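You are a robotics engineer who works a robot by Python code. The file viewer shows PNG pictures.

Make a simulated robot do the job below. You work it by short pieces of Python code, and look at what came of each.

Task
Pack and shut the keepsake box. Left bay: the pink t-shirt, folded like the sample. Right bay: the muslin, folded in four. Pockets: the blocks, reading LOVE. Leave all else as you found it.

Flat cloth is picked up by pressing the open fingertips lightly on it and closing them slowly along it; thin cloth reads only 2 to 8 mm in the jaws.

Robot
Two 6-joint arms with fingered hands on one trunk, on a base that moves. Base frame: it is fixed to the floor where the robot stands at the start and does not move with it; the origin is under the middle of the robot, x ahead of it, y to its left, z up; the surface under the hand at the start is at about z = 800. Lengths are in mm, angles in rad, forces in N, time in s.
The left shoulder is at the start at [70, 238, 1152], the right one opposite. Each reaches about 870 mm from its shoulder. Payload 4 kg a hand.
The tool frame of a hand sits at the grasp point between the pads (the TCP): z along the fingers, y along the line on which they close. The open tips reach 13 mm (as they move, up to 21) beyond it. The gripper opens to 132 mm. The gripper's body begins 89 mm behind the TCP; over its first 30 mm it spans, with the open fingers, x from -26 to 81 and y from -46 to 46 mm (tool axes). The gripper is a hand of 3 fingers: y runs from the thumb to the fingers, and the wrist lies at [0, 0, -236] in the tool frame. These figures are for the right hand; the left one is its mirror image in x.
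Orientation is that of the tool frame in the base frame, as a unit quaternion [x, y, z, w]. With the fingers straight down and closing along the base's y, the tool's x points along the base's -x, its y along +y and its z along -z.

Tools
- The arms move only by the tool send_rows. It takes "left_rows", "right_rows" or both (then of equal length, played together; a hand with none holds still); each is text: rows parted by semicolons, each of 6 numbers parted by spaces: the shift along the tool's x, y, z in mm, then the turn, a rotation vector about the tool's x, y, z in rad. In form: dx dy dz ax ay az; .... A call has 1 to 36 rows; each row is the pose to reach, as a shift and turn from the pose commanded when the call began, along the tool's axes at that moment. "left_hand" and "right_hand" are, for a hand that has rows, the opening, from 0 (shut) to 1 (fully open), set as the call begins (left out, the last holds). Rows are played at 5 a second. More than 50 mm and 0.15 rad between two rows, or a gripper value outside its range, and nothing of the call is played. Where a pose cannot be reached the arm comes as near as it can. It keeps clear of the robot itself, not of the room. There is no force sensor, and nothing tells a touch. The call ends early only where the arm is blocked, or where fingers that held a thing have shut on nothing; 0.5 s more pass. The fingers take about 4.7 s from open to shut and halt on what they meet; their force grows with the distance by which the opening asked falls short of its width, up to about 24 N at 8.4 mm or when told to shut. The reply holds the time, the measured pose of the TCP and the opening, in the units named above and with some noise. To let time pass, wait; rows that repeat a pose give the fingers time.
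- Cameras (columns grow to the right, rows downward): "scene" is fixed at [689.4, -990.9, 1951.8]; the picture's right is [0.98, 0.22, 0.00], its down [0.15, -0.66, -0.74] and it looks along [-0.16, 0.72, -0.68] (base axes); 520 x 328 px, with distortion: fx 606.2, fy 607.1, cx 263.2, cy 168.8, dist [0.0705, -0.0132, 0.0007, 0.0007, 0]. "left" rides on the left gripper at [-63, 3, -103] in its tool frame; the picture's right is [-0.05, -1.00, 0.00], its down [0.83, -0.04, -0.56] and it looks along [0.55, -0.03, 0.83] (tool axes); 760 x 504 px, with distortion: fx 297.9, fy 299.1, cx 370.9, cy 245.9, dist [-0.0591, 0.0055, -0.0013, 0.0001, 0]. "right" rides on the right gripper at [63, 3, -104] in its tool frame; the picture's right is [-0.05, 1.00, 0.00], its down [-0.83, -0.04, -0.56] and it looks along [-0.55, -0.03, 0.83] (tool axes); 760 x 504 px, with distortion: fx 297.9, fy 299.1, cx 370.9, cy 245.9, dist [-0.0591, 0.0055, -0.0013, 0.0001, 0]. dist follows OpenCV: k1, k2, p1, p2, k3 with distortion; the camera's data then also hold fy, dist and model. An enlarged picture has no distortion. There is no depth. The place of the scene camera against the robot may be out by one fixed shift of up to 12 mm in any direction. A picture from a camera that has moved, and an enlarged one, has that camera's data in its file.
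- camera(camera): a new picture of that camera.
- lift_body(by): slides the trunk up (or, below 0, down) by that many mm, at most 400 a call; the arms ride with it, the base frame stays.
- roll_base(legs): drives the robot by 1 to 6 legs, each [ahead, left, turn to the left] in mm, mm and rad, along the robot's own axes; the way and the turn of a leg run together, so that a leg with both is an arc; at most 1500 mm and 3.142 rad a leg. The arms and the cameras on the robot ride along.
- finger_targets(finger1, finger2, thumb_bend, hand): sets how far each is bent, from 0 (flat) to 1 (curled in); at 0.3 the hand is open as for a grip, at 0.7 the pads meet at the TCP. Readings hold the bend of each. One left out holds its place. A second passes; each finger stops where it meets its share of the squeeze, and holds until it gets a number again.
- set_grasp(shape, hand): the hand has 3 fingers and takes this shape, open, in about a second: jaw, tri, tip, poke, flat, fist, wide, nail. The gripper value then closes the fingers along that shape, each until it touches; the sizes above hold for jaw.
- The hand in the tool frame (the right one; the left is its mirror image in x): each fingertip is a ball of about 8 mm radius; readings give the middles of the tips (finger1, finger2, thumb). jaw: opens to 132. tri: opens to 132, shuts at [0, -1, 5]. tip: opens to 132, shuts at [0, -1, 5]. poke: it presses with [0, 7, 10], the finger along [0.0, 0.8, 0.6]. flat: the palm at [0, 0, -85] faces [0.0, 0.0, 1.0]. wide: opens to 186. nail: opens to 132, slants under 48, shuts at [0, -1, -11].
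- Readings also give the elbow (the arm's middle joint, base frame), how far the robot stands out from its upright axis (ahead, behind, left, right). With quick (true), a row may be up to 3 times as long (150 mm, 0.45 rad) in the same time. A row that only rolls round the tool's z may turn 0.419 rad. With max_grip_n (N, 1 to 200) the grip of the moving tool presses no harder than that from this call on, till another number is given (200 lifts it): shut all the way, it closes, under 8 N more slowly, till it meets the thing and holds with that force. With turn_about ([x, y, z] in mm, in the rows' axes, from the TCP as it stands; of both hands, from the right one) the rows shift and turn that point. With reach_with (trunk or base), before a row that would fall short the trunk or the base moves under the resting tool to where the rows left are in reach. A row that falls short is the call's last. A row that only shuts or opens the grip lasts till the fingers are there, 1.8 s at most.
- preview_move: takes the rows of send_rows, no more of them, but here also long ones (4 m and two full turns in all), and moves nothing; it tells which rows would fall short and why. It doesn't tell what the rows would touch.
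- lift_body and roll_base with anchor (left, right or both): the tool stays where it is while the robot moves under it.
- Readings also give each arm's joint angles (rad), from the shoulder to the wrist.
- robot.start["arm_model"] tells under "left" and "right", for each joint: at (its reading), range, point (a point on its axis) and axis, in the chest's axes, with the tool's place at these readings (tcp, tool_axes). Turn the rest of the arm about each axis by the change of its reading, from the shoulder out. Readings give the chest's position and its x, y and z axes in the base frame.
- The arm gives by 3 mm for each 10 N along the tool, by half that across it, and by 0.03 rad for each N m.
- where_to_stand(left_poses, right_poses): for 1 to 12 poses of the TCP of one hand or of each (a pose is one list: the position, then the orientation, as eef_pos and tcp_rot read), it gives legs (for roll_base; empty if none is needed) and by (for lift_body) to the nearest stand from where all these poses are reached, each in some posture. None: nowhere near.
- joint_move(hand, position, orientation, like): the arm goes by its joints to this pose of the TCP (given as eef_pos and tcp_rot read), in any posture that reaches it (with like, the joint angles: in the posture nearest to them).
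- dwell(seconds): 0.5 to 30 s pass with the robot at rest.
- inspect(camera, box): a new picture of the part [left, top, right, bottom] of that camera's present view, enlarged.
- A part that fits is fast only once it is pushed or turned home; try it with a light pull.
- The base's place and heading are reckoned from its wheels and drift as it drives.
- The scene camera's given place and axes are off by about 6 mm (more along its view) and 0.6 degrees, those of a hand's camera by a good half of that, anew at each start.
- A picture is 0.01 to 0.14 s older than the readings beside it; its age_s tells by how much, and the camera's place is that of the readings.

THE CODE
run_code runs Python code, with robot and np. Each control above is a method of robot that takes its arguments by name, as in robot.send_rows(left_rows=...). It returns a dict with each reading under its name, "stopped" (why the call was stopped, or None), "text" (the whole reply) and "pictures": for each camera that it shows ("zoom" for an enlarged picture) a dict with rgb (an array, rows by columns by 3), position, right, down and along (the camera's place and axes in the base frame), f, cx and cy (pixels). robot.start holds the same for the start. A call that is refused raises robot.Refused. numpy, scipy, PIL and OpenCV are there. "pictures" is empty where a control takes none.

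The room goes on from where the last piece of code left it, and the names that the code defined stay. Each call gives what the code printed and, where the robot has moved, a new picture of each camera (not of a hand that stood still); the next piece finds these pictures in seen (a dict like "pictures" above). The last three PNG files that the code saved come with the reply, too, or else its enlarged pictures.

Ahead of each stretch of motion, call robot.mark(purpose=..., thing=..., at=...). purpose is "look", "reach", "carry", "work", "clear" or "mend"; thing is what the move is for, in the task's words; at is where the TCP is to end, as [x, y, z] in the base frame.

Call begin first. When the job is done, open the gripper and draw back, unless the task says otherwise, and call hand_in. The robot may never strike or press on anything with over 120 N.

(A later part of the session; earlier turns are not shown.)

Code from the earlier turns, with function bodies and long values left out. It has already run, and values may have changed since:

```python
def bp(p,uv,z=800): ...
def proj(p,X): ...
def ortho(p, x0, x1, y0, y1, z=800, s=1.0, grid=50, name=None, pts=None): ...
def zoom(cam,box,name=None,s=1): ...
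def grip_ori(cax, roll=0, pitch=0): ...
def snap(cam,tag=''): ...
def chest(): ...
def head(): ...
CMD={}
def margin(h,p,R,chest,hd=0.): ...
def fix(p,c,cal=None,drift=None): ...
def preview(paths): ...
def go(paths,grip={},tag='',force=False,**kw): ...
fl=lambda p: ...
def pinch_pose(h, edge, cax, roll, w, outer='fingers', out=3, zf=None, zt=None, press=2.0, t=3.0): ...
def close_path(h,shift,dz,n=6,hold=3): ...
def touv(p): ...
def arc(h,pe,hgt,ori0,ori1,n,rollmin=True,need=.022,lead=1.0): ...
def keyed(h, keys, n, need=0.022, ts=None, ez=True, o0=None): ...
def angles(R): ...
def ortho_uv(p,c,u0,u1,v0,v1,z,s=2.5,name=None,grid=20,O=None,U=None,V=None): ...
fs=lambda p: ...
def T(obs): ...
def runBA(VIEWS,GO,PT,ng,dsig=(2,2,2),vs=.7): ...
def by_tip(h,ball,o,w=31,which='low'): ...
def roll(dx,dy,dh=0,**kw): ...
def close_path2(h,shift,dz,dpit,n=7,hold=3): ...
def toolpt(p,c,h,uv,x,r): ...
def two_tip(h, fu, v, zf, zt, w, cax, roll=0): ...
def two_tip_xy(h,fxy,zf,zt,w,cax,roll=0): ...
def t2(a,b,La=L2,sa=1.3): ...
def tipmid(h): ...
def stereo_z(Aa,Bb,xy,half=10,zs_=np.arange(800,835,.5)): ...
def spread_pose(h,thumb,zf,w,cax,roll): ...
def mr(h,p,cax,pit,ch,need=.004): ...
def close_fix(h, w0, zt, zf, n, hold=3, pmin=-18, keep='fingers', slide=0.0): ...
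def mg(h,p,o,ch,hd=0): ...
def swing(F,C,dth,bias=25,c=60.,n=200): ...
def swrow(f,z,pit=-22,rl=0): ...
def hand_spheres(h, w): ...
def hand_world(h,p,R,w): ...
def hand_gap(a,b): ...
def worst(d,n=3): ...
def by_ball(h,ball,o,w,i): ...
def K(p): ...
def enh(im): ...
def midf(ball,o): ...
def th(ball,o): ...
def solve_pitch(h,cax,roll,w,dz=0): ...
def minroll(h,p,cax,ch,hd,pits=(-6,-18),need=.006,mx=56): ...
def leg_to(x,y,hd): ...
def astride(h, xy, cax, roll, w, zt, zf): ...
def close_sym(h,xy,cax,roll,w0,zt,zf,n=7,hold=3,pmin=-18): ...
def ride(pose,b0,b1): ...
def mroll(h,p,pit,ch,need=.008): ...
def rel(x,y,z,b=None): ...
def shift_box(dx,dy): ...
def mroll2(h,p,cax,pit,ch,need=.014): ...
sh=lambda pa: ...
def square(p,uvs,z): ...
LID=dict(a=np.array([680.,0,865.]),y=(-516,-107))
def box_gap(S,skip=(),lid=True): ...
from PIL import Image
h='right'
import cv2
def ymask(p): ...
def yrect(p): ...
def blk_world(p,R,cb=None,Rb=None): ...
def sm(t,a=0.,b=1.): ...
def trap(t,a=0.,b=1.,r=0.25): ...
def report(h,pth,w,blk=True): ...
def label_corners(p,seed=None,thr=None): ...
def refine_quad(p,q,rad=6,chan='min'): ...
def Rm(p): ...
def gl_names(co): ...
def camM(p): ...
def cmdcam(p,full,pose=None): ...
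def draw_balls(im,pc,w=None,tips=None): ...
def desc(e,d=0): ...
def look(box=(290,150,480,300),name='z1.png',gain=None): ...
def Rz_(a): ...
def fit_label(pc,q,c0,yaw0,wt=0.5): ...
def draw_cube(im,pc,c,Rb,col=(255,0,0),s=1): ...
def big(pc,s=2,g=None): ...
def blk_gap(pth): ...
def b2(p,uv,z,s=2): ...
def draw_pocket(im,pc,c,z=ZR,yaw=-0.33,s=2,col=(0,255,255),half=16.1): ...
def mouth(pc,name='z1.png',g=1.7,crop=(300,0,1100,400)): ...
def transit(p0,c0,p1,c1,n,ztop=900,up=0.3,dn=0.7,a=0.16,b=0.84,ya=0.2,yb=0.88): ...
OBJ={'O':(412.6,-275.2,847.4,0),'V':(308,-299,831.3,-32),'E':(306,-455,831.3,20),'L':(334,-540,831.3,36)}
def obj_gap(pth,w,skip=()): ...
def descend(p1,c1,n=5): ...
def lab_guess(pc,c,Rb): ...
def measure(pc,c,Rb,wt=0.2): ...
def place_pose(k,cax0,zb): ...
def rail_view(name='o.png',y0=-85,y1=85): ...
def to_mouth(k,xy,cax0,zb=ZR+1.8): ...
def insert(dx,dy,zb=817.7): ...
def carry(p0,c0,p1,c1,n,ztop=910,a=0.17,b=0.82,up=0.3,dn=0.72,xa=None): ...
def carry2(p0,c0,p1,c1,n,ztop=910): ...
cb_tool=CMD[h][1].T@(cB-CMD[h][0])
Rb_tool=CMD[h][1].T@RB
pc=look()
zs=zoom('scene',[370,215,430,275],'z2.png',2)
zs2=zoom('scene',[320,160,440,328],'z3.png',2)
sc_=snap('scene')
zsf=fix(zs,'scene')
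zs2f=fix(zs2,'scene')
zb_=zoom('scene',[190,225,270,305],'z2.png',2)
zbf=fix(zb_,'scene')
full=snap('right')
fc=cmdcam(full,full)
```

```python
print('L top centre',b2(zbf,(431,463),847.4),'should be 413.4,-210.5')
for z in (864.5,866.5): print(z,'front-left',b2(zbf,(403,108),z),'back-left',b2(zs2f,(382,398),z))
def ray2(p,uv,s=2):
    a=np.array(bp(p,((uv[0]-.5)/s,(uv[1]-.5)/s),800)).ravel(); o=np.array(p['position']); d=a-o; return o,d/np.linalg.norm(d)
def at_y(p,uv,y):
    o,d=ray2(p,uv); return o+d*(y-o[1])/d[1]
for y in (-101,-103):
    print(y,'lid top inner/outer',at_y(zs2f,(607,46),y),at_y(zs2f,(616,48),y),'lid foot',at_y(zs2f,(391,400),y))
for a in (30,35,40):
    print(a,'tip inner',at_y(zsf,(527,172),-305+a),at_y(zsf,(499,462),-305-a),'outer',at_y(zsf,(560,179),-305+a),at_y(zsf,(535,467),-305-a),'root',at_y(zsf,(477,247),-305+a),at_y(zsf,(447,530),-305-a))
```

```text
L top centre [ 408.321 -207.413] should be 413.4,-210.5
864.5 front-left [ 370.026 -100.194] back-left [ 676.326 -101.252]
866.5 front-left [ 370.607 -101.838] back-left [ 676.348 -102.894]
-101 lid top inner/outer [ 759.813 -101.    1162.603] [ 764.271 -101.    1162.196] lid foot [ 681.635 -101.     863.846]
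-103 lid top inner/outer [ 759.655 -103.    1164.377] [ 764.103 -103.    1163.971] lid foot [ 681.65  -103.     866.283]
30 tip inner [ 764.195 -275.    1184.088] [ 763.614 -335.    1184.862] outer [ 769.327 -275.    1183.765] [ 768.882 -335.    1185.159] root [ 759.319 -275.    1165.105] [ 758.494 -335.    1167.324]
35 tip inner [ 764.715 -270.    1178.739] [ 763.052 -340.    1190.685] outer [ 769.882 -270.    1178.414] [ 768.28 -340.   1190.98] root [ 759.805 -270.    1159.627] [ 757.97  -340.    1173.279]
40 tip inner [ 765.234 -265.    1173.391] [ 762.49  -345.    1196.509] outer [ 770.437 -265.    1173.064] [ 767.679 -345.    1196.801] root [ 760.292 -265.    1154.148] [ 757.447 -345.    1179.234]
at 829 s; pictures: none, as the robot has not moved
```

```python
HX,HZ,TY=682.,865.5,-307.
def lid_pose(thd,r,phi,noff=3.0,cax=0,y=None):
    t_=np.radians(thd); M=np.array([HX-r*np.cos(t_)+noff*np.sin(t_),TY if y is None else y,HZ+r*np.sin(t_)+noff*np.cos(t_)])
    R=grip_ori(cax,0,phi-90); return M-4.6*R[:,2]+0.4*R[:,1],R
print(grip_ori(0,0,-25))
for phis in ((65,35),(70,30),(72,35)):
    print(phis)
    out=[]
    for thd in (105,95,85,70,55,40,25,10,0):
        phi=phis[1]+(phis[0]-phis[1])*thd/105
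        p_,R_=lid_pose(thd,314,phi); m_,qq=margin(h,p_,R_,chest(),head()); out.append((thd,round(m_,2)))
        if thd in (105,55,0): print('   ',thd,np.round(p_),np.round(qq,2))
    print(out)
p_,R_=lid_pose(0,315,35); print(box_gap(hand_world(h,p_,R_,12),lid=False))
S_=np.array(hand_world(h,np.zeros(3),np.eye(3),12)); print(np.round(S_[np.abs(S_[:,2])<70][:40],1))
```

```text
[[ 0.     0.906  0.423]
 [ 1.     0.     0.   ]
 [ 0.     0.423 -0.906]]
(65, 35)
    105 [ 765. -307. 1172.] [ 1.07  0.16  0.    0.9   0.13 -1.54 -0.1 ]
    55 [ 502. -307. 1128.] [-0.03  0.74  0.    2.31  0.54 -1.46  0.47]
    0 [ 364. -307.  871.] [-0.71  0.35  0.    1.86 -0.16 -0.2   0.5 ]
[(105, 0.16), (95, 0.29), (85, 0.21), (70, 0.25), (55, 0.2), (40, 0.09), (25, 0.18), (10, 0.38), (0, 0.44)]
(70, 30)
    105 [ 765. -307. 1172.] [ 1.19  0.15  0.    0.7   0.1  -1.54 -0.12]
    55 [ 502. -307. 1128.] [-0.02  0.74  0.    2.31  0.54 -1.47  0.47]
    0 [ 364. -307.  871.] [-0.71  0.32  0.    1.8  -0.88 -0.07  1.19]
[(105, 0.1), (95, 0.25), (85, 0.17), (70, 0.21), (55, 0.2), (40, 0.09), (25, 0.19), (10, 0.37), (0, 0.43)]
(72, 35)
    105 [ 765. -307. 1173.] [ 1.25  0.14  0.    0.59  0.09 -1.53 -0.12]
    55 [ 502. -307. 1128.] [ 0.04  0.69  0.    2.28  0.56 -1.58  0.43]
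    0 [ 364. -307.  871.] [-0.71  0.35  0.    1.86 -0.16 -0.2   0.5 ]
[(105, 0.07), (95, 0.23), (85, 0.13), (70, 0.15), (55, 0.23), (40, 0.1), (25, 0.17), (10, 0.38), (0, 0.44)]
{'left': 157.2, 'right': 176.2, 'front': 6.6, 'back': 287.3, 'div': 67.7, 'rail': 29.7, 'floor': 43.2, 'table': 46.6}
[[ 12.   14.2   4.9   8.5]
 [ 12.   17.7  -0.8   8.5]
 [ 12.   21.2  -6.6   8.5]
 [ 12.   24.7 -12.3   8.5]
 [ 12.   28.3 -18.    8.5]
 [ 12.   28.3 -18.   11.5]
 [ 12.   31.3 -25.8  11.5]
 [ 12.   34.3 -33.5  11.5]
 [ 12.   37.3 -41.2  11.5]
 [ 12.   40.3 -49.   11.5]
 [ 12.   40.3 -49.   12. ]
 [ 12.   38.2 -58.2  12. ]
 [ 12.   36.2 -67.4  12. ]
 [-12.   14.2   4.9   8.5]
 [-12.   17.7  -0.8   8.5]
 [-12.   21.2  -6.6   8.5]
 [-12.   24.7 -12.3   8.5]
 [-12.   28.3 -18.    8.5]
 [-12.   28.3 -18.   11.5]
 [-12.   31.3 -25.8  11.5]
 [-12.   34.3 -33.5  11.5]
 [-12.   37.3 -41.2  11.5]
 [-12.   40.3 -49.   11.5]
 [-12.   40.3 -49.   12. ]
 [-12.   38.2 -58.2  12. ]
 [-12.   36.2 -67.4  12. ]
 [  0.  -15.5   4.1   8.5]
 [  0.  -17.9  -1.7   8.5]
 [  0.  -20.4  -7.4   8.5]
 [  0.  -22.8 -13.2   8.5]
 [  0.  -25.3 -19.    8.5]
 [  0.  -25.3 -19.   11.5]
 [  0.  -30.  -26.   11.5]
 [  0.  -34.8 -33.   11.5]
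 [  0.  -39.5 -40.   11.5]
 [  0.  -44.3 -47.   11.5]
 [  0.  -44.3 -47.   12. ]
 [  0.  -41.8 -56.6  12. ]
 [  0.  -39.4 -66.2  12. ]]
at 829 s; pictures: none, as the robot has not moved
```

```python
LID['a']=np.array([682.,0,865.5]); LID['y']=(-511,-103)
p_g,R_g=lid_pose(105,313,65); p_pre=p_g-52*R_g[:,2]; print(p_g,p_pre)
p0=CMD[h][0].copy(); c0=angles(CMD[h][1])[0]
n=26; full_p=[]
for i in range(1,n+1):
    t=i/n; sz=trap(t,0,0.97,0.15); sx=trap(t,0.13,1.0,0.25)
    p_=np.array([p0[0]+(p_pre[0]-p0[0])*sx,p0[1]+(p_pre[1]-p0[1])*sx,p0[2]+(p_pre[2]-p0[2])*sz])
    full_p.append((p_,grip_ori(c0*(1-trap(t,0.15,0.72,0.2)),0,-25*trap(t,0.25,0.9,0.2))))
report(h,full_p,45,blk=False); print(obj_gap(full_p,39)); print([np.round(p_).tolist() for p_,_ in full_p][12:20])
print(preview({h:full_p}))
```

```text
[ 764.327 -307.    1171.396] [ 742.35  -307.    1218.524]
margin [0.37 0.38 0.39 0.35 0.3  0.25 0.2  0.16 0.13 0.11 0.1  0.1  0.1  0.11 0.11 0.12 0.13 0.15 0.17 0.2  0.23 0.25 0.25 0.23 0.22 0.22]
gap [  8.  10.  11.  15.  31.  50.  73.  93. 114. 133. 152. 147. 132. 118. 104.  92.  79.  67.  54.  40.  31.  36.  46.  54.  53.  52.]
table [ 33.  40.  52.  68.  85. 102. 120. 138. 154. 171. 187. 204. 220. 236. 253. 269. 286. 302. 319. 335. 352. 368. 380. 388. 391. 392.]
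max step 26.1 0.137
[  3.   4.  10.  24.  41.  58.  75.  93. 112. 132. 153. 175. 197. 220. 243. 268. 292. 317. 342. 367. 392. 415. 432. 443. 449. 450.]
[[545.0, -327.0, 1039.0], [564.0, -325.0, 1056.0], [584.0, -323.0, 1074.0], [603.0, -321.0, 1091.0], [622.0, -319.0, 1108.0], [642.0, -317.0, 1126.0], [661.0, -315.0, 1143.0], [681.0, -313.0, 1161.0]]
True
at 829 s; pictures: scene
```

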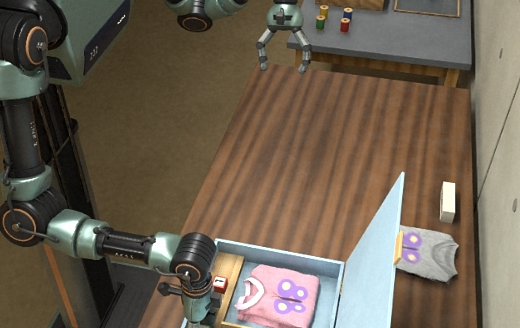

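```python
p_mid=np.array([600,-320,1120.]); n=19; pth=[]
for i in range(1,n+1):
    t=i/n; sz=trap(t,0,1,0.2); sx=trap(t,0.18,1.0,0.25)
    p_=np.array([p0[0]+(p_mid[0]-p0[0])*sx,p0[1]+(p_mid[1]-p0[1])*sx,p0[2]+(p_mid[2]-p0[2])*sz])
    pth.append((p_,grip_ori(c0+(5-c0)*trap(t,0.2,1.0,0.15),0,-20*trap(t,0.3,1.0,0.2))))
report(h,pth,39,blk=False); print(obj_gap(pth,39))
robot.mark(purpose="reach", thing="lid of the keepsake box", at=[764,-307,1171])
go({h:pth},tag='toward lid')
full=snap('right'); Image.fromarray(big(full,g=1.0)).save('r.png'); viewA=cmdcam(full,full)
zs3=zoom('scene',[170,225,360,328],'z3.png',2)
```

```text
margin [0.37 0.38 0.39 0.34 0.29 0.24 0.2  0.16 0.14 0.13 0.12 0.12 0.12 0.12 0.12 0.12 0.13 0.13 0.13]
gap [  8.  10.  11.  16.  33.  54.  78.  99. 120. 139. 157. 159. 147. 136. 126. 118. 112. 109. 108.]
table [ 33.  40.  52.  69.  87. 105. 123. 141. 158. 175. 192. 209. 227. 244. 261. 276. 288. 294. 296.]
max step 24.2 0.12
[  3.   4.  11.  25.  42.  61.  78.  97. 116. 136. 157. 178. 199. 221. 243. 263. 277. 286. 289.]
right n 19 min margin 0.12 at 12 step 24.2 0.12
t 832.9 stopped None base [2.3, 20.4, -0.005] chest [6.3, 19.7, 1413.5]
  left [ 455.3  260.8 1121.4] w 80.7 err [ 0.  -1.3  0.3] [ 1. -1.  0.] q [0.278, 0.552, 0.0, 2.035, 1.134, -1.967, 0.51] tips [[-11.7, 47.8, 5.6], [11.9, 48.4, 4.2], [-0.4, -49.0, 5.1]]
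  right [ 600.2 -319.8 1120.6] w 39.4 err [0.2 0.2 0.6] [ 2. -1. -2.] q [0.534, 0.365, 0.0, 1.712, 0.41, -1.883, -0.017] tips [[12.1, 27.7, 4.7], [-12.0, 27.8, 4.8], [-0.4, -29.0, 4.2]]
at 833 s; pictures: scene, right, r.png, z3.png
```

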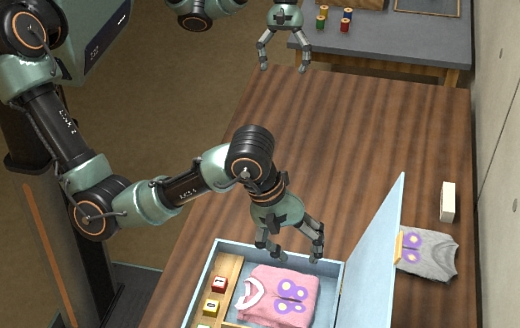

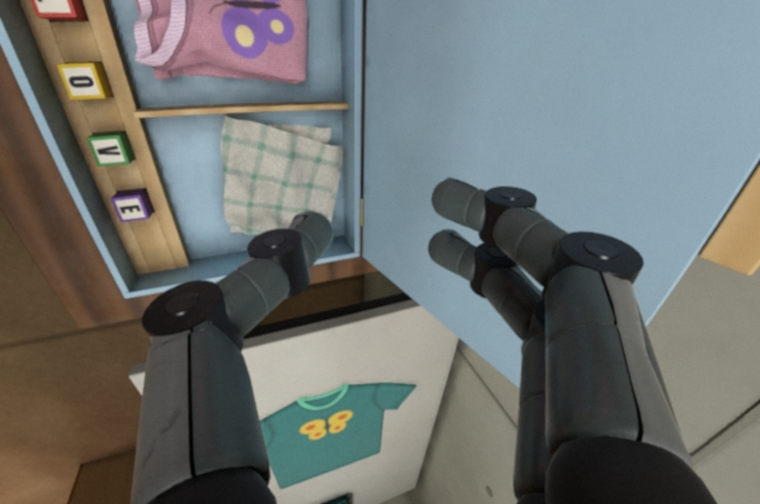

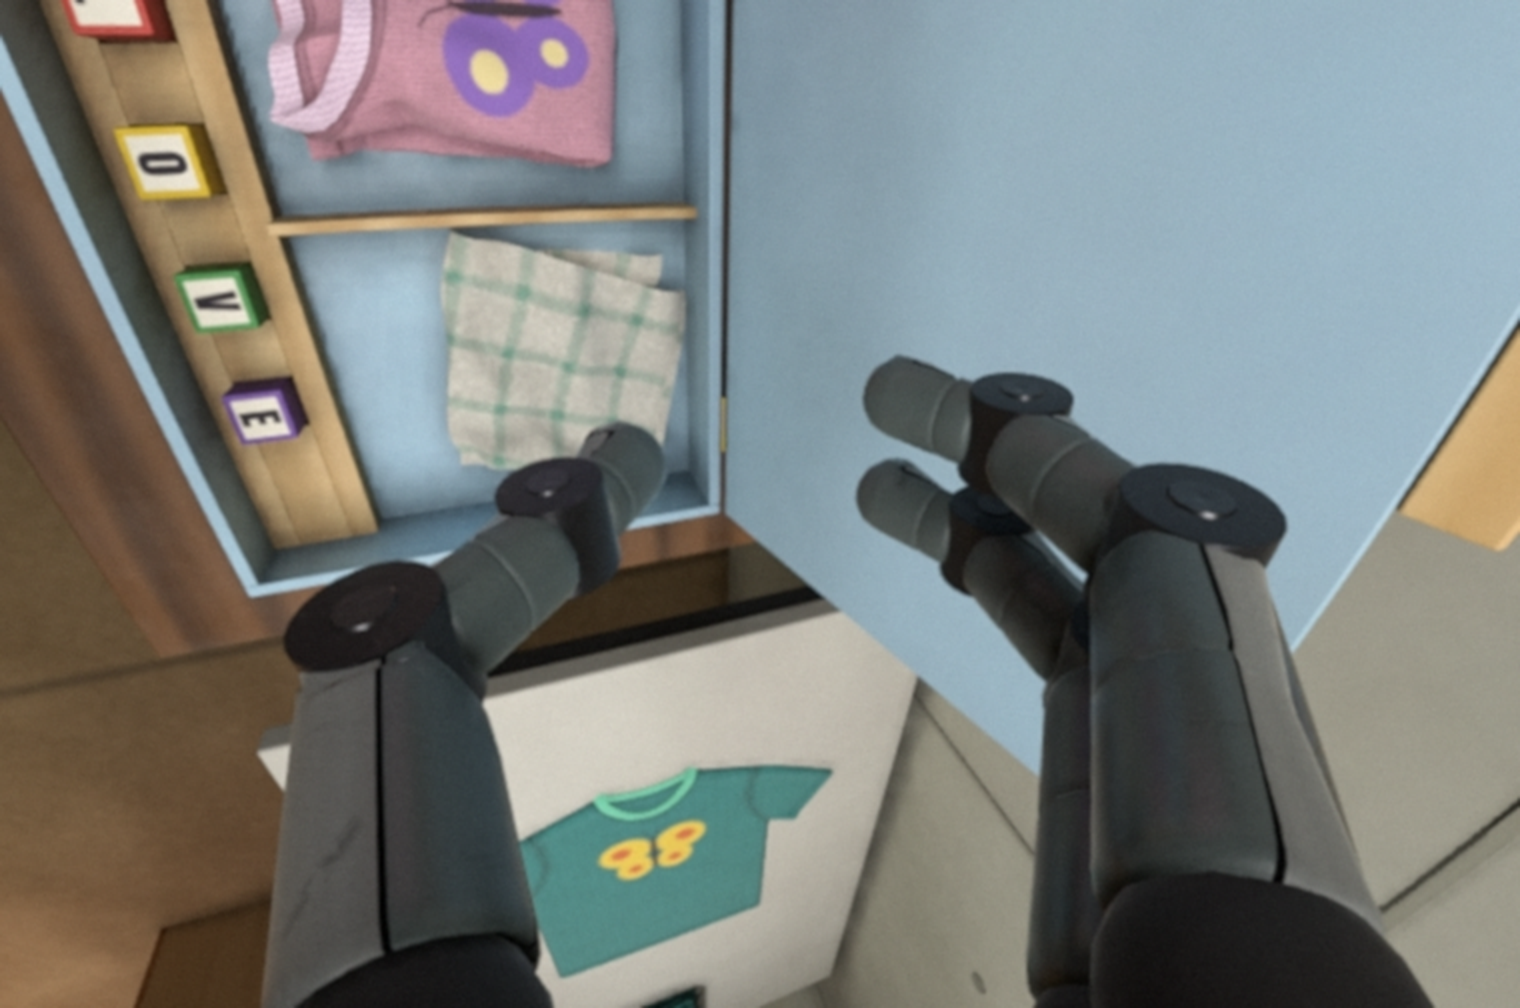

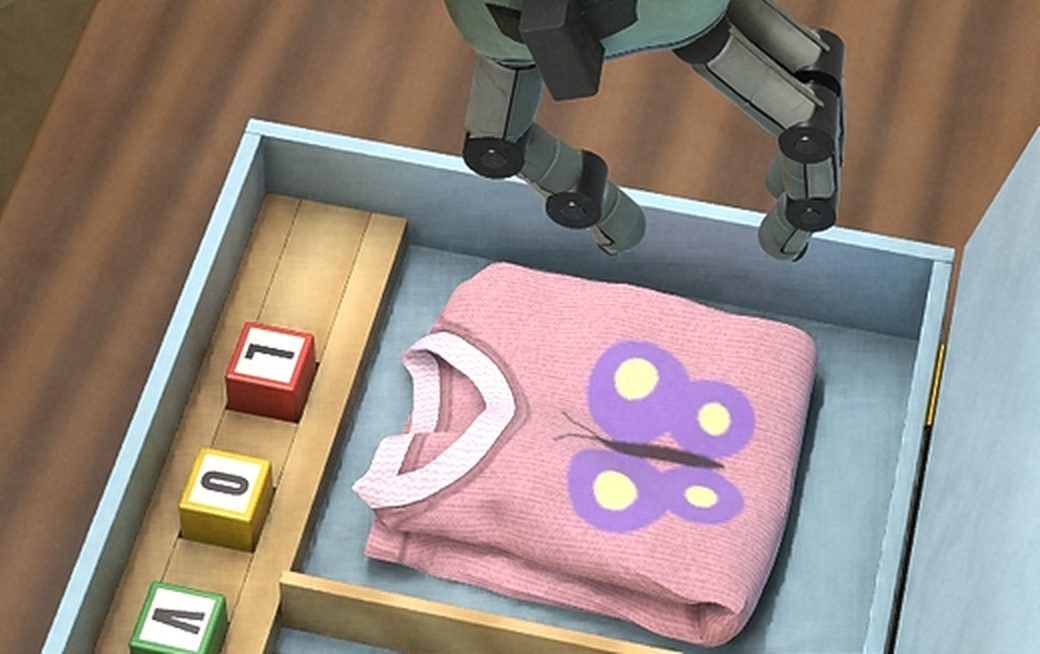

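```python
pm_=look((195,90,395,270),'z1.png',gain=1.1)
Image.fromarray(big(pm_,g=1.1)).save('z1.png')
ortho(viewA,360,700,-530,-150,z=812,s=2.6,grid=20,name='o.png')
pt_=look((660,140,760,300),'z2.png',gain=1.0)
```

```text
at 833 s; pictures: z1.png, o.png, z2.png
```

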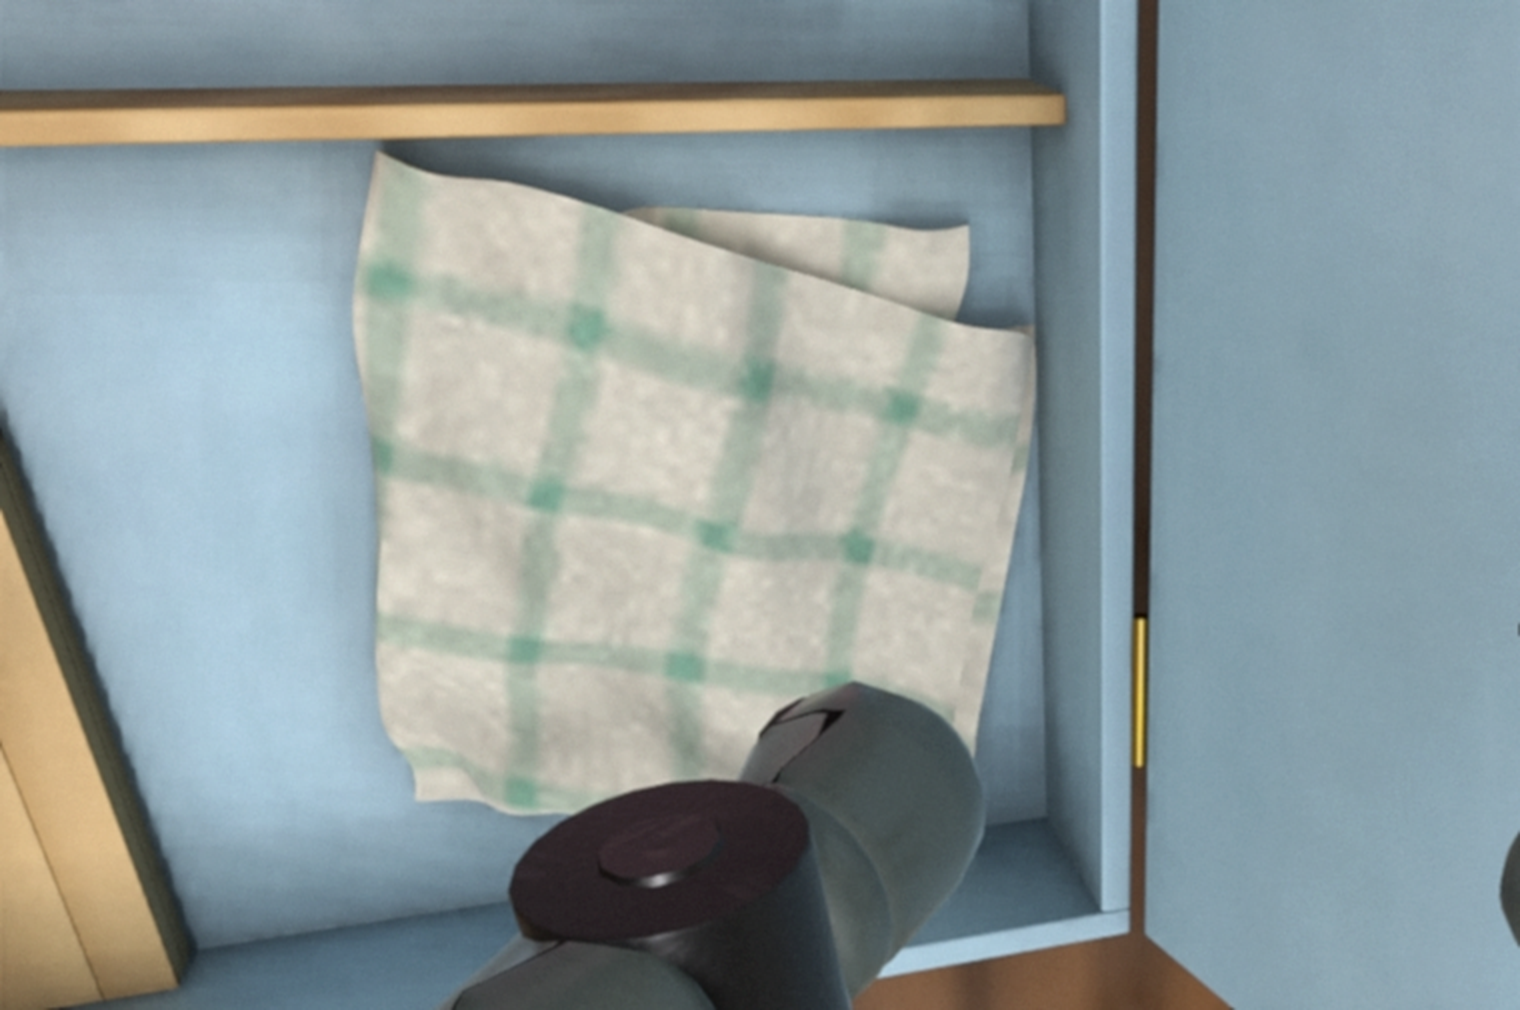

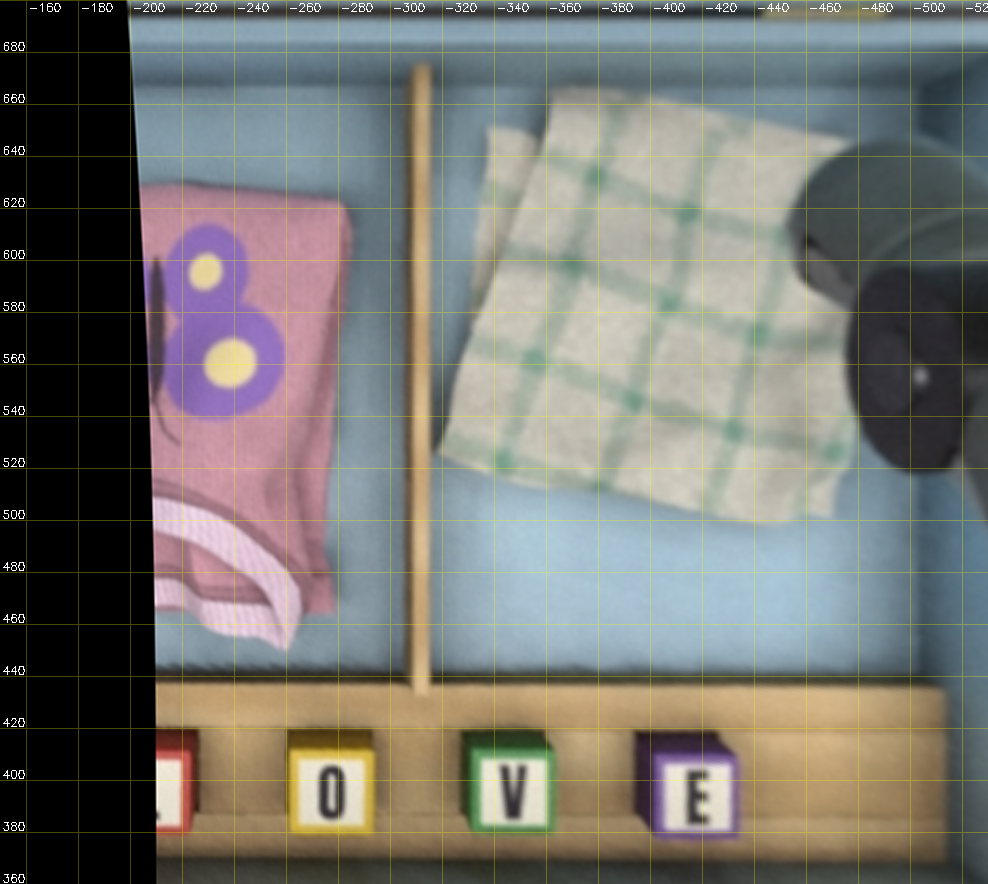

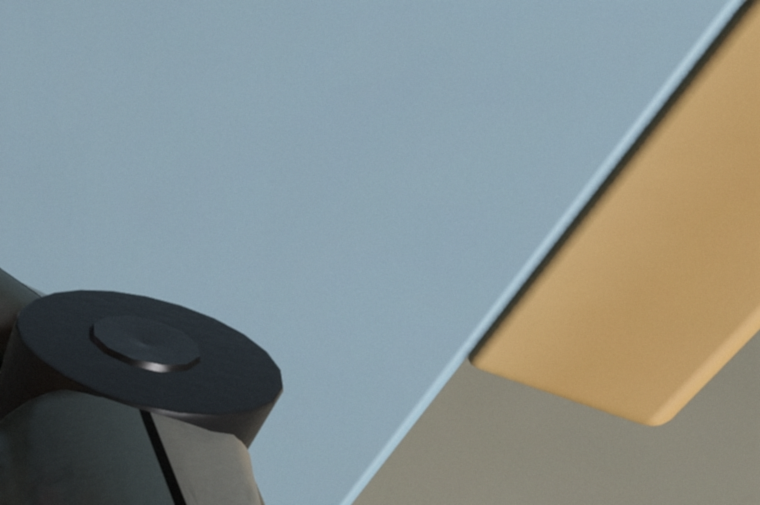

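```python
def tri2(rays):
    A_=np.zeros((3,3)); b_=np.zeros(3)
    for o,d in rays: M_=np.eye(3)-np.outer(d,d); A_+=M_; b_+=M_@o
    X=np.linalg.solve(A_,b_); return X,[round(float(np.linalg.norm(np.cross(X-o,d))),1) for o,d in rays]
def ray1(p,uv):
    o=np.array(p['position']); d=np.array(p['along'])+np.array(p['right'])*(uv[0]-p['cx'])/p['f']+np.array(p['down'])*(uv[1]-p['cy'])/p['f']; return o,d/np.linalg.norm(d)
def sray(p,uv):
    o,d=ray1(p,((uv[0]-.5)/2,(uv[1]-.5)/2)); return o+[2.5,-2,0],d
print('root',tri2([ray1(pt_,(470,360)),sray(zsf,(447,530))]))
print('tip',tri2([ray1(pt_,(660,431)),sray(zsf,(499,463))]))
for z in (864.5,866,867.5):
    print(z,'pin',b2(pm_,(1140,618),z),b2(pm_,(1140,766),z),'wall in/out',b2(pm_,(1102,910),z),b2(pm_,(1130,931),z),'lid foot',b2(pm_,(1146,938),z), 'front corner',b2(viewA,(248,597),z))
```

```text
root (array([ 760.806, -335.082, 1163.436]), [1.1, 1.1])
tip (array([ 766.109, -336.492, 1183.545]), [0.3, 0.3])
864.5 pin [ 677.815 -420.107] [ 678.253 -461.497] wall in/out [ 667.826 -504.265] [ 675.888 -512.859] lid foot [ 680.59  -516.198] front corner [ 366.731 -512.406]
866 pin [ 677.306 -419.421] [ 677.742 -460.634] wall in/out [ 667.36  -503.219] [ 675.387 -511.776] lid foot [ 680.069 -515.101] front corner [ 367.553 -511.325]
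867.5 pin [ 676.797 -418.735] [ 677.231 -459.77 ] wall in/out [ 666.893 -502.173] [ 674.887 -510.694] lid foot [ 679.548 -514.004] front corner [ 368.374 -510.244]
at 833 s; pictures: none, as the robot has not moved
```

```python
HX,HZ,TY=681.,866.,-306.; TH0=105.3
def lid_gap(p,R,w,thd):
    S_=np.array(hand_world(h,p,R,w)); t_=np.radians(thd)
    u=np.array([-np.cos(t_),0,np.sin(t_)]); nn=np.array([np.sin(t_),0,np.cos(t_)]); D_=S_[:,:3]-[HX,TY,HZ]
    L_=np.column_stack([D_@u,D_[:,1],D_@nn]); out=[]
    for lo_,hi_ in (((2,-204,0),(308.5,204,5.5)),((308.5,-30,0),(329.5,30,5.5))):
        out.append(np.linalg.norm(np.maximum(np.maximum(np.array(lo_)-L_,L_-np.array(hi_)),0),axis=1)-S_[:,3])
    g_=np.minimum(*out); k=len(g_); inner=L_[:,2]<2.7
    return (round(g_[inner].min(),1) if inner.any() else None, round(g_[~inner].min(),1) if (~inner).any() else None)
p_g,R_g=lid_pose(TH0,310,65,noff=2.75); p_pre=p_g-50*R_g[:,2]; print(p_g,p_pre)
p0=CMD[h][0].copy(); n=11; pth=[]
for i in range(1,n+1):
    t=i/n; sz=trap(t,0,0.8,0.3); sx=trap(t,0.0,1.0,0.35)
    p_=np.array([p0[0]+(p_pre[0]-p0[0])*sx,p0[1]+(p_pre[1]-p0[1])*sx,p0[2]+(p_pre[2]-p0[2])*sz])
    pth.append((p_,grip_ori(5*(1-sx),0,-20-5*sx)))
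print([lid_gap(p_,R_,54,TH0) for p_,R_ in pth]); print([lid_gap(p_g-s_*R_g[:,2],R_g,54,TH0) for s_ in (40,30,20,10,0)], [lid_gap(p_g,R_g,w_,TH0) for w_ in (30,20,16,14)])
report(h,pth,54,blk=False)
go({h:pth},{h:54},tag='above tab')
pt2=look((270,100,500,330),'z2.png',gain=1.0)
zs=zoom('scene',[360,195,440,275],'z3.png',2)
```

```text
[ 763.872 -306.    1168.625] [ 742.741 -306.    1213.941]
[(np.float64(102.5), None), (np.float64(97.4), None), (np.float64(88.8), None), (np.float64(75.7), None), (np.float64(60.8), None), (np.float64(46.0), None), (np.float64(35.7), None), (np.float64(32.3), None), (np.float64(31.9), None), (np.float64(32.5), None), (np.float64(33.0), None)]
[(np.float64(38.0), np.float64(25.3)), (np.float64(36.0), np.float64(18.2)), (np.float64(29.5), np.float64(13.4)), (np.float64(23.1), np.float64(12.7)), (np.float64(16.6), np.float64(16.3))] [(np.float64(7.5), np.float64(5.9)), (np.float64(3.6), np.float64(2.0)), (np.float64(2.1), np.float64(0.6)), (np.float64(1.4), np.float64(-0.4))]
margin [0.12 0.12 0.11 0.11 0.13 0.15 0.18 0.22 0.24 0.22 0.22]
gap [101.  96.  87.  74.  60.  51.  50.  53.  55.  53.  51.]
table [297. 305. 319. 334. 349. 364. 376. 384. 385. 385. 385.]
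max step 25.2 0.017
right n 11 min margin 0.108 at 2 step 25.2 0.017
t 835.7 stopped None base [2.3, 20.4, -0.005] chest [7.0, 19.7, 1413.5]
  left [ 455.3  260.8 1121.4] w 80.7 err [ 0.  -1.3  0.3] [ 1. -1.  0.] q [0.278, 0.553, 0.0, 2.039, 1.136, -1.967, 0.511] tips [[-11.7, 47.8, 5.6], [11.9, 48.4, 4.2], [-0.4, -49.0, 5.1]]
  right [ 743.3 -306.2 1214.2] w 53.0 err [ 0.559 -0.2    0.259] [ 2.  2. -4.] q [1.049, 0.18, 0.0, 1.096, 0.15, -1.714, -0.08] tips [[12.1, 35.0, 5.2], [-12.2, 34.7, 5.8], [0.5, -35.8, 4.4]]
at 836 s; pictures: scene, right, z2.png, z3.png
```

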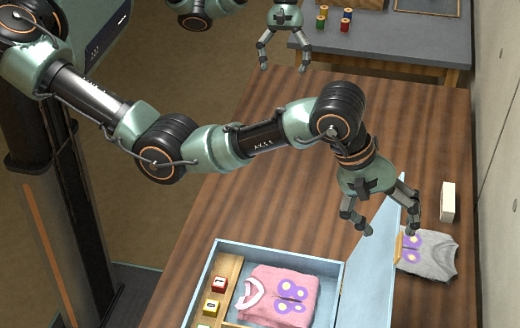

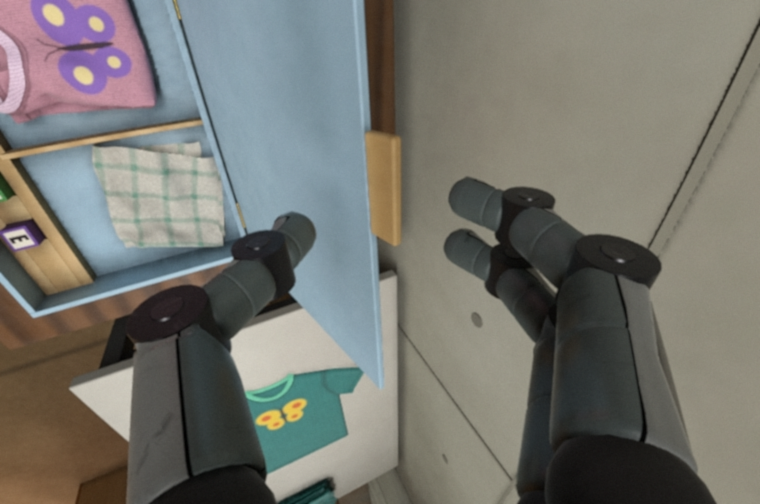

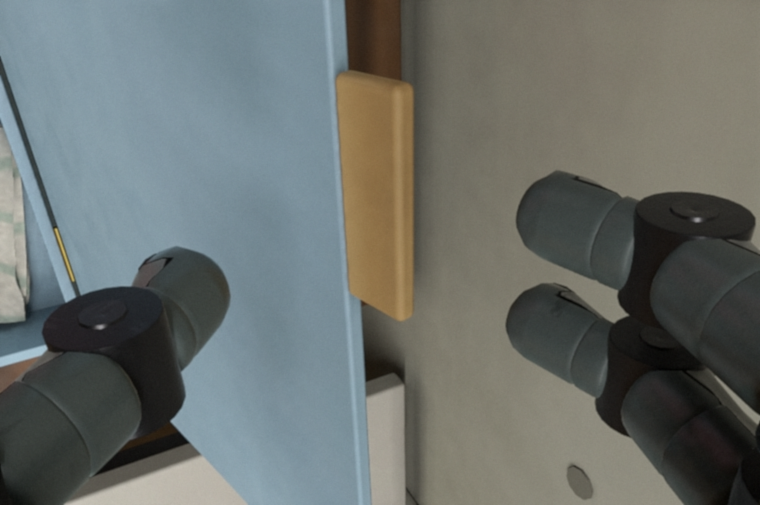

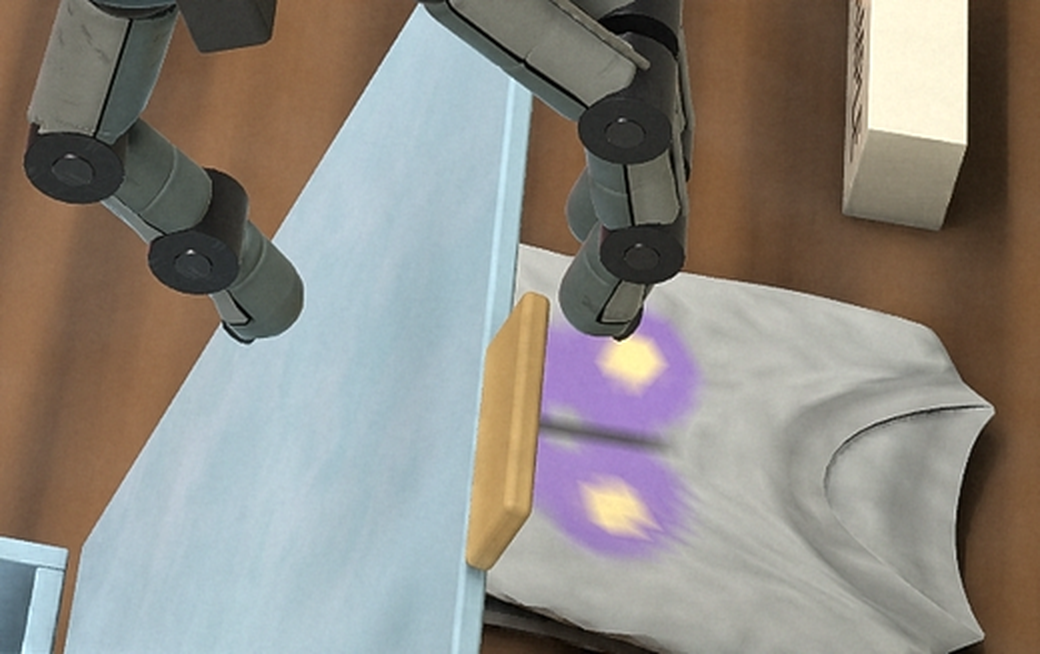

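```python
print('root near',tri2([ray1(pt_,(470,360)),ray1(pt2,(349,292))]),tri2([ray1(pt2,(349,292)),sray(zsf,(447,530))]))
print('tip near',tri2([ray1(pt_,(660,431)),ray1(pt2,(397,322))]),tri2([ray1(pt2,(397,322)),sray(zsf,(499,463))]))
print('tip far in',tri2([ray1(pt2,(395,82)),sray(zsf,(527,172))]),'out',tri2([ray1(pt2,(414,84)),sray(zsf,(560,178))]))
print('root far',tri2([ray1(pt2,(335,71)),sray(zsf,(477,247))]))
def draw_lid(pc,thd,name,s=2,g=1.0):
    im=big(pc,s,g); t_=np.radians(thd); u=np.array([-np.cos(t_),0,np.sin(t_)]); nn=np.array([np.sin(t_),0,np.cos(t_)])
    V_=[(r_,y_,n_) for r_ in (308.5,329.5) for y_ in (-30,30) for n_ in (0,5.5)]
    U_=[np.array(proj(pc,np.array([HX,TY+y_,HZ])+r_*u+n_*nn)).ravel()*s+(s-1)/2 for r_,y_,n_ in V_]
    for i in range(8):
        for j in range(i):
            if sum(a!=b for a,b in zip(V_[i],V_[j]))==1: cv2.line(im,tuple(int(round(a*16)) for a in U_[i]),tuple(int(round(a*16)) for a in U_[j]),(255,0,0),1,cv2.LINE_AA,4)
    Image.fromarray(im).save(name)
draw_lid(pt2,TH0,'z2.png')
```

```text
root near (array([ 759.643, -336.337, 1163.279]), [0.8, 0.8]) (array([ 760.02 , -335.858, 1165.352]), [1.2, 1.2])
tip near (array([ 763.824, -336.277, 1183.842]), [0.4, 0.4]) (array([ 765.142, -336.81 , 1183.739]), [1.2, 1.2])
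tip far in (array([ 765.858, -276.633, 1182.947]), [1.0, 1.0]) out (array([ 770.557, -277.506, 1183.454]), [1.4, 1.4])
root far (array([ 760.647, -277.028, 1164.322]), [1.3, 1.3])
at 836 s; pictures: z2.png
```

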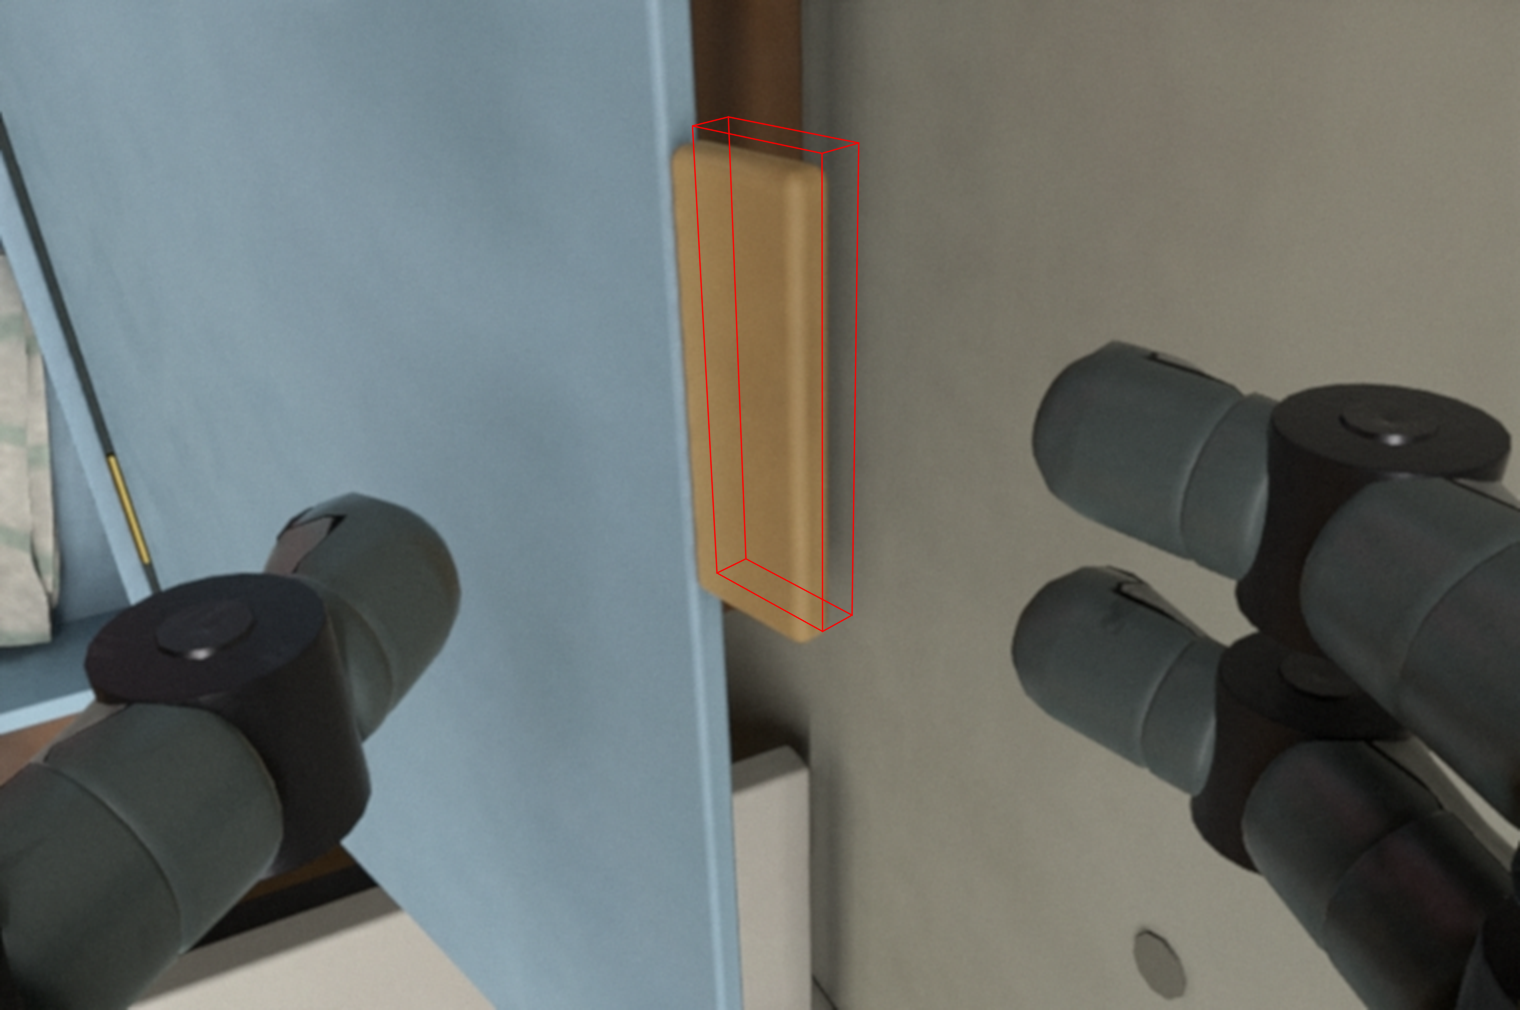

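```python
TH0=104.7; TY=-307.
p_g,R_g=lid_pose(TH0,309,65,noff=2.75); p0=CMD[h][0].copy()
pth=[(p0+(p_g-p0)*sm(i/6),R_g) for i in range(1,7)]
print([lid_gap(p_,R_,53,104.8) for p_,R_ in pth], lid_gap(p_g,R_g,17,104.8))
go({h:pth},tag='around tab')
go({h:[CMD[h]]},{h:17},tag='cage',max_grip_n=10)
pt2=look((270,130,500,330),'z2.png',gain=1.0); draw_lid(pt2,104.8,'z2.png')
zs=zoom('scene',[360,195,440,275],'z3.png',2)
```

```text
[(np.float64(36.1), np.float64(29.7)), (np.float64(38.3), np.float64(22.5)), (np.float64(31.3), np.float64(14.9)), (np.float64(24.4), np.float64(11.8)), (np.float64(19.1), np.float64(13.7)), (np.float64(17.0), np.float64(15.4))] (np.float64(3.1), np.float64(0.2))
right n 6 min margin 0.178 at 5 step 11.7 0.0
t 837.8 stopped None base [2.3, 20.4, -0.005] chest [7.1, 19.7, 1413.5]
  left [ 455.4  260.8 1121.4] w 80.7 err [ 0.1 -1.3  0.3] [ 1. -1.  0.] q [0.278, 0.553, 0.0, 2.037, 1.136, -1.967, 0.511] tips [[-11.7, 47.8, 5.6], [11.9, 48.4, 4.2], [-0.4, -49.0, 5.1]]
  right [ 760.2 -306.7 1168.4] w 53.0 err [-0.29   0.3   -0.126] [ 2.  2. -4.] q [1.038, 0.169, 0.0, 0.963, 0.14, -1.571, -0.093] tips [[12.1, 35.0, 5.2], [-12.2, 34.7, 5.8], [0.5, -35.8, 4.4]]
right n 1 min margin 0.178 at 0 step 0.0 0.0
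t 839.5 stopped None base [2.3, 20.4, -0.005] chest [7.2, 19.7, 1413.5]
  left [ 455.4  260.7 1121.4] w 80.7 err [ 0.1 -1.4  0.3] [ 1. -1.  0.] q [0.278, 0.553, 0.0, 2.039, 1.136, -1.967, 0.511] tips [[-11.7, 47.8, 5.6], [11.9, 48.4, 4.2], [-0.4, -49.0, 5.1]]
  right [ 760.3 -306.4 1168.4] w 17.9 err [-0.19   0.6   -0.126] [ 2.  2. -4.] q [1.038, 0.168, 0.0, 0.963, 0.14, -1.571, -0.093] tips [[11.8, 17.0, 5.0], [-12.1, 17.3, 4.8], [0.0, -16.6, 4.0]]
at 840 s; pictures: scene, right, z2.png, z3.png
```

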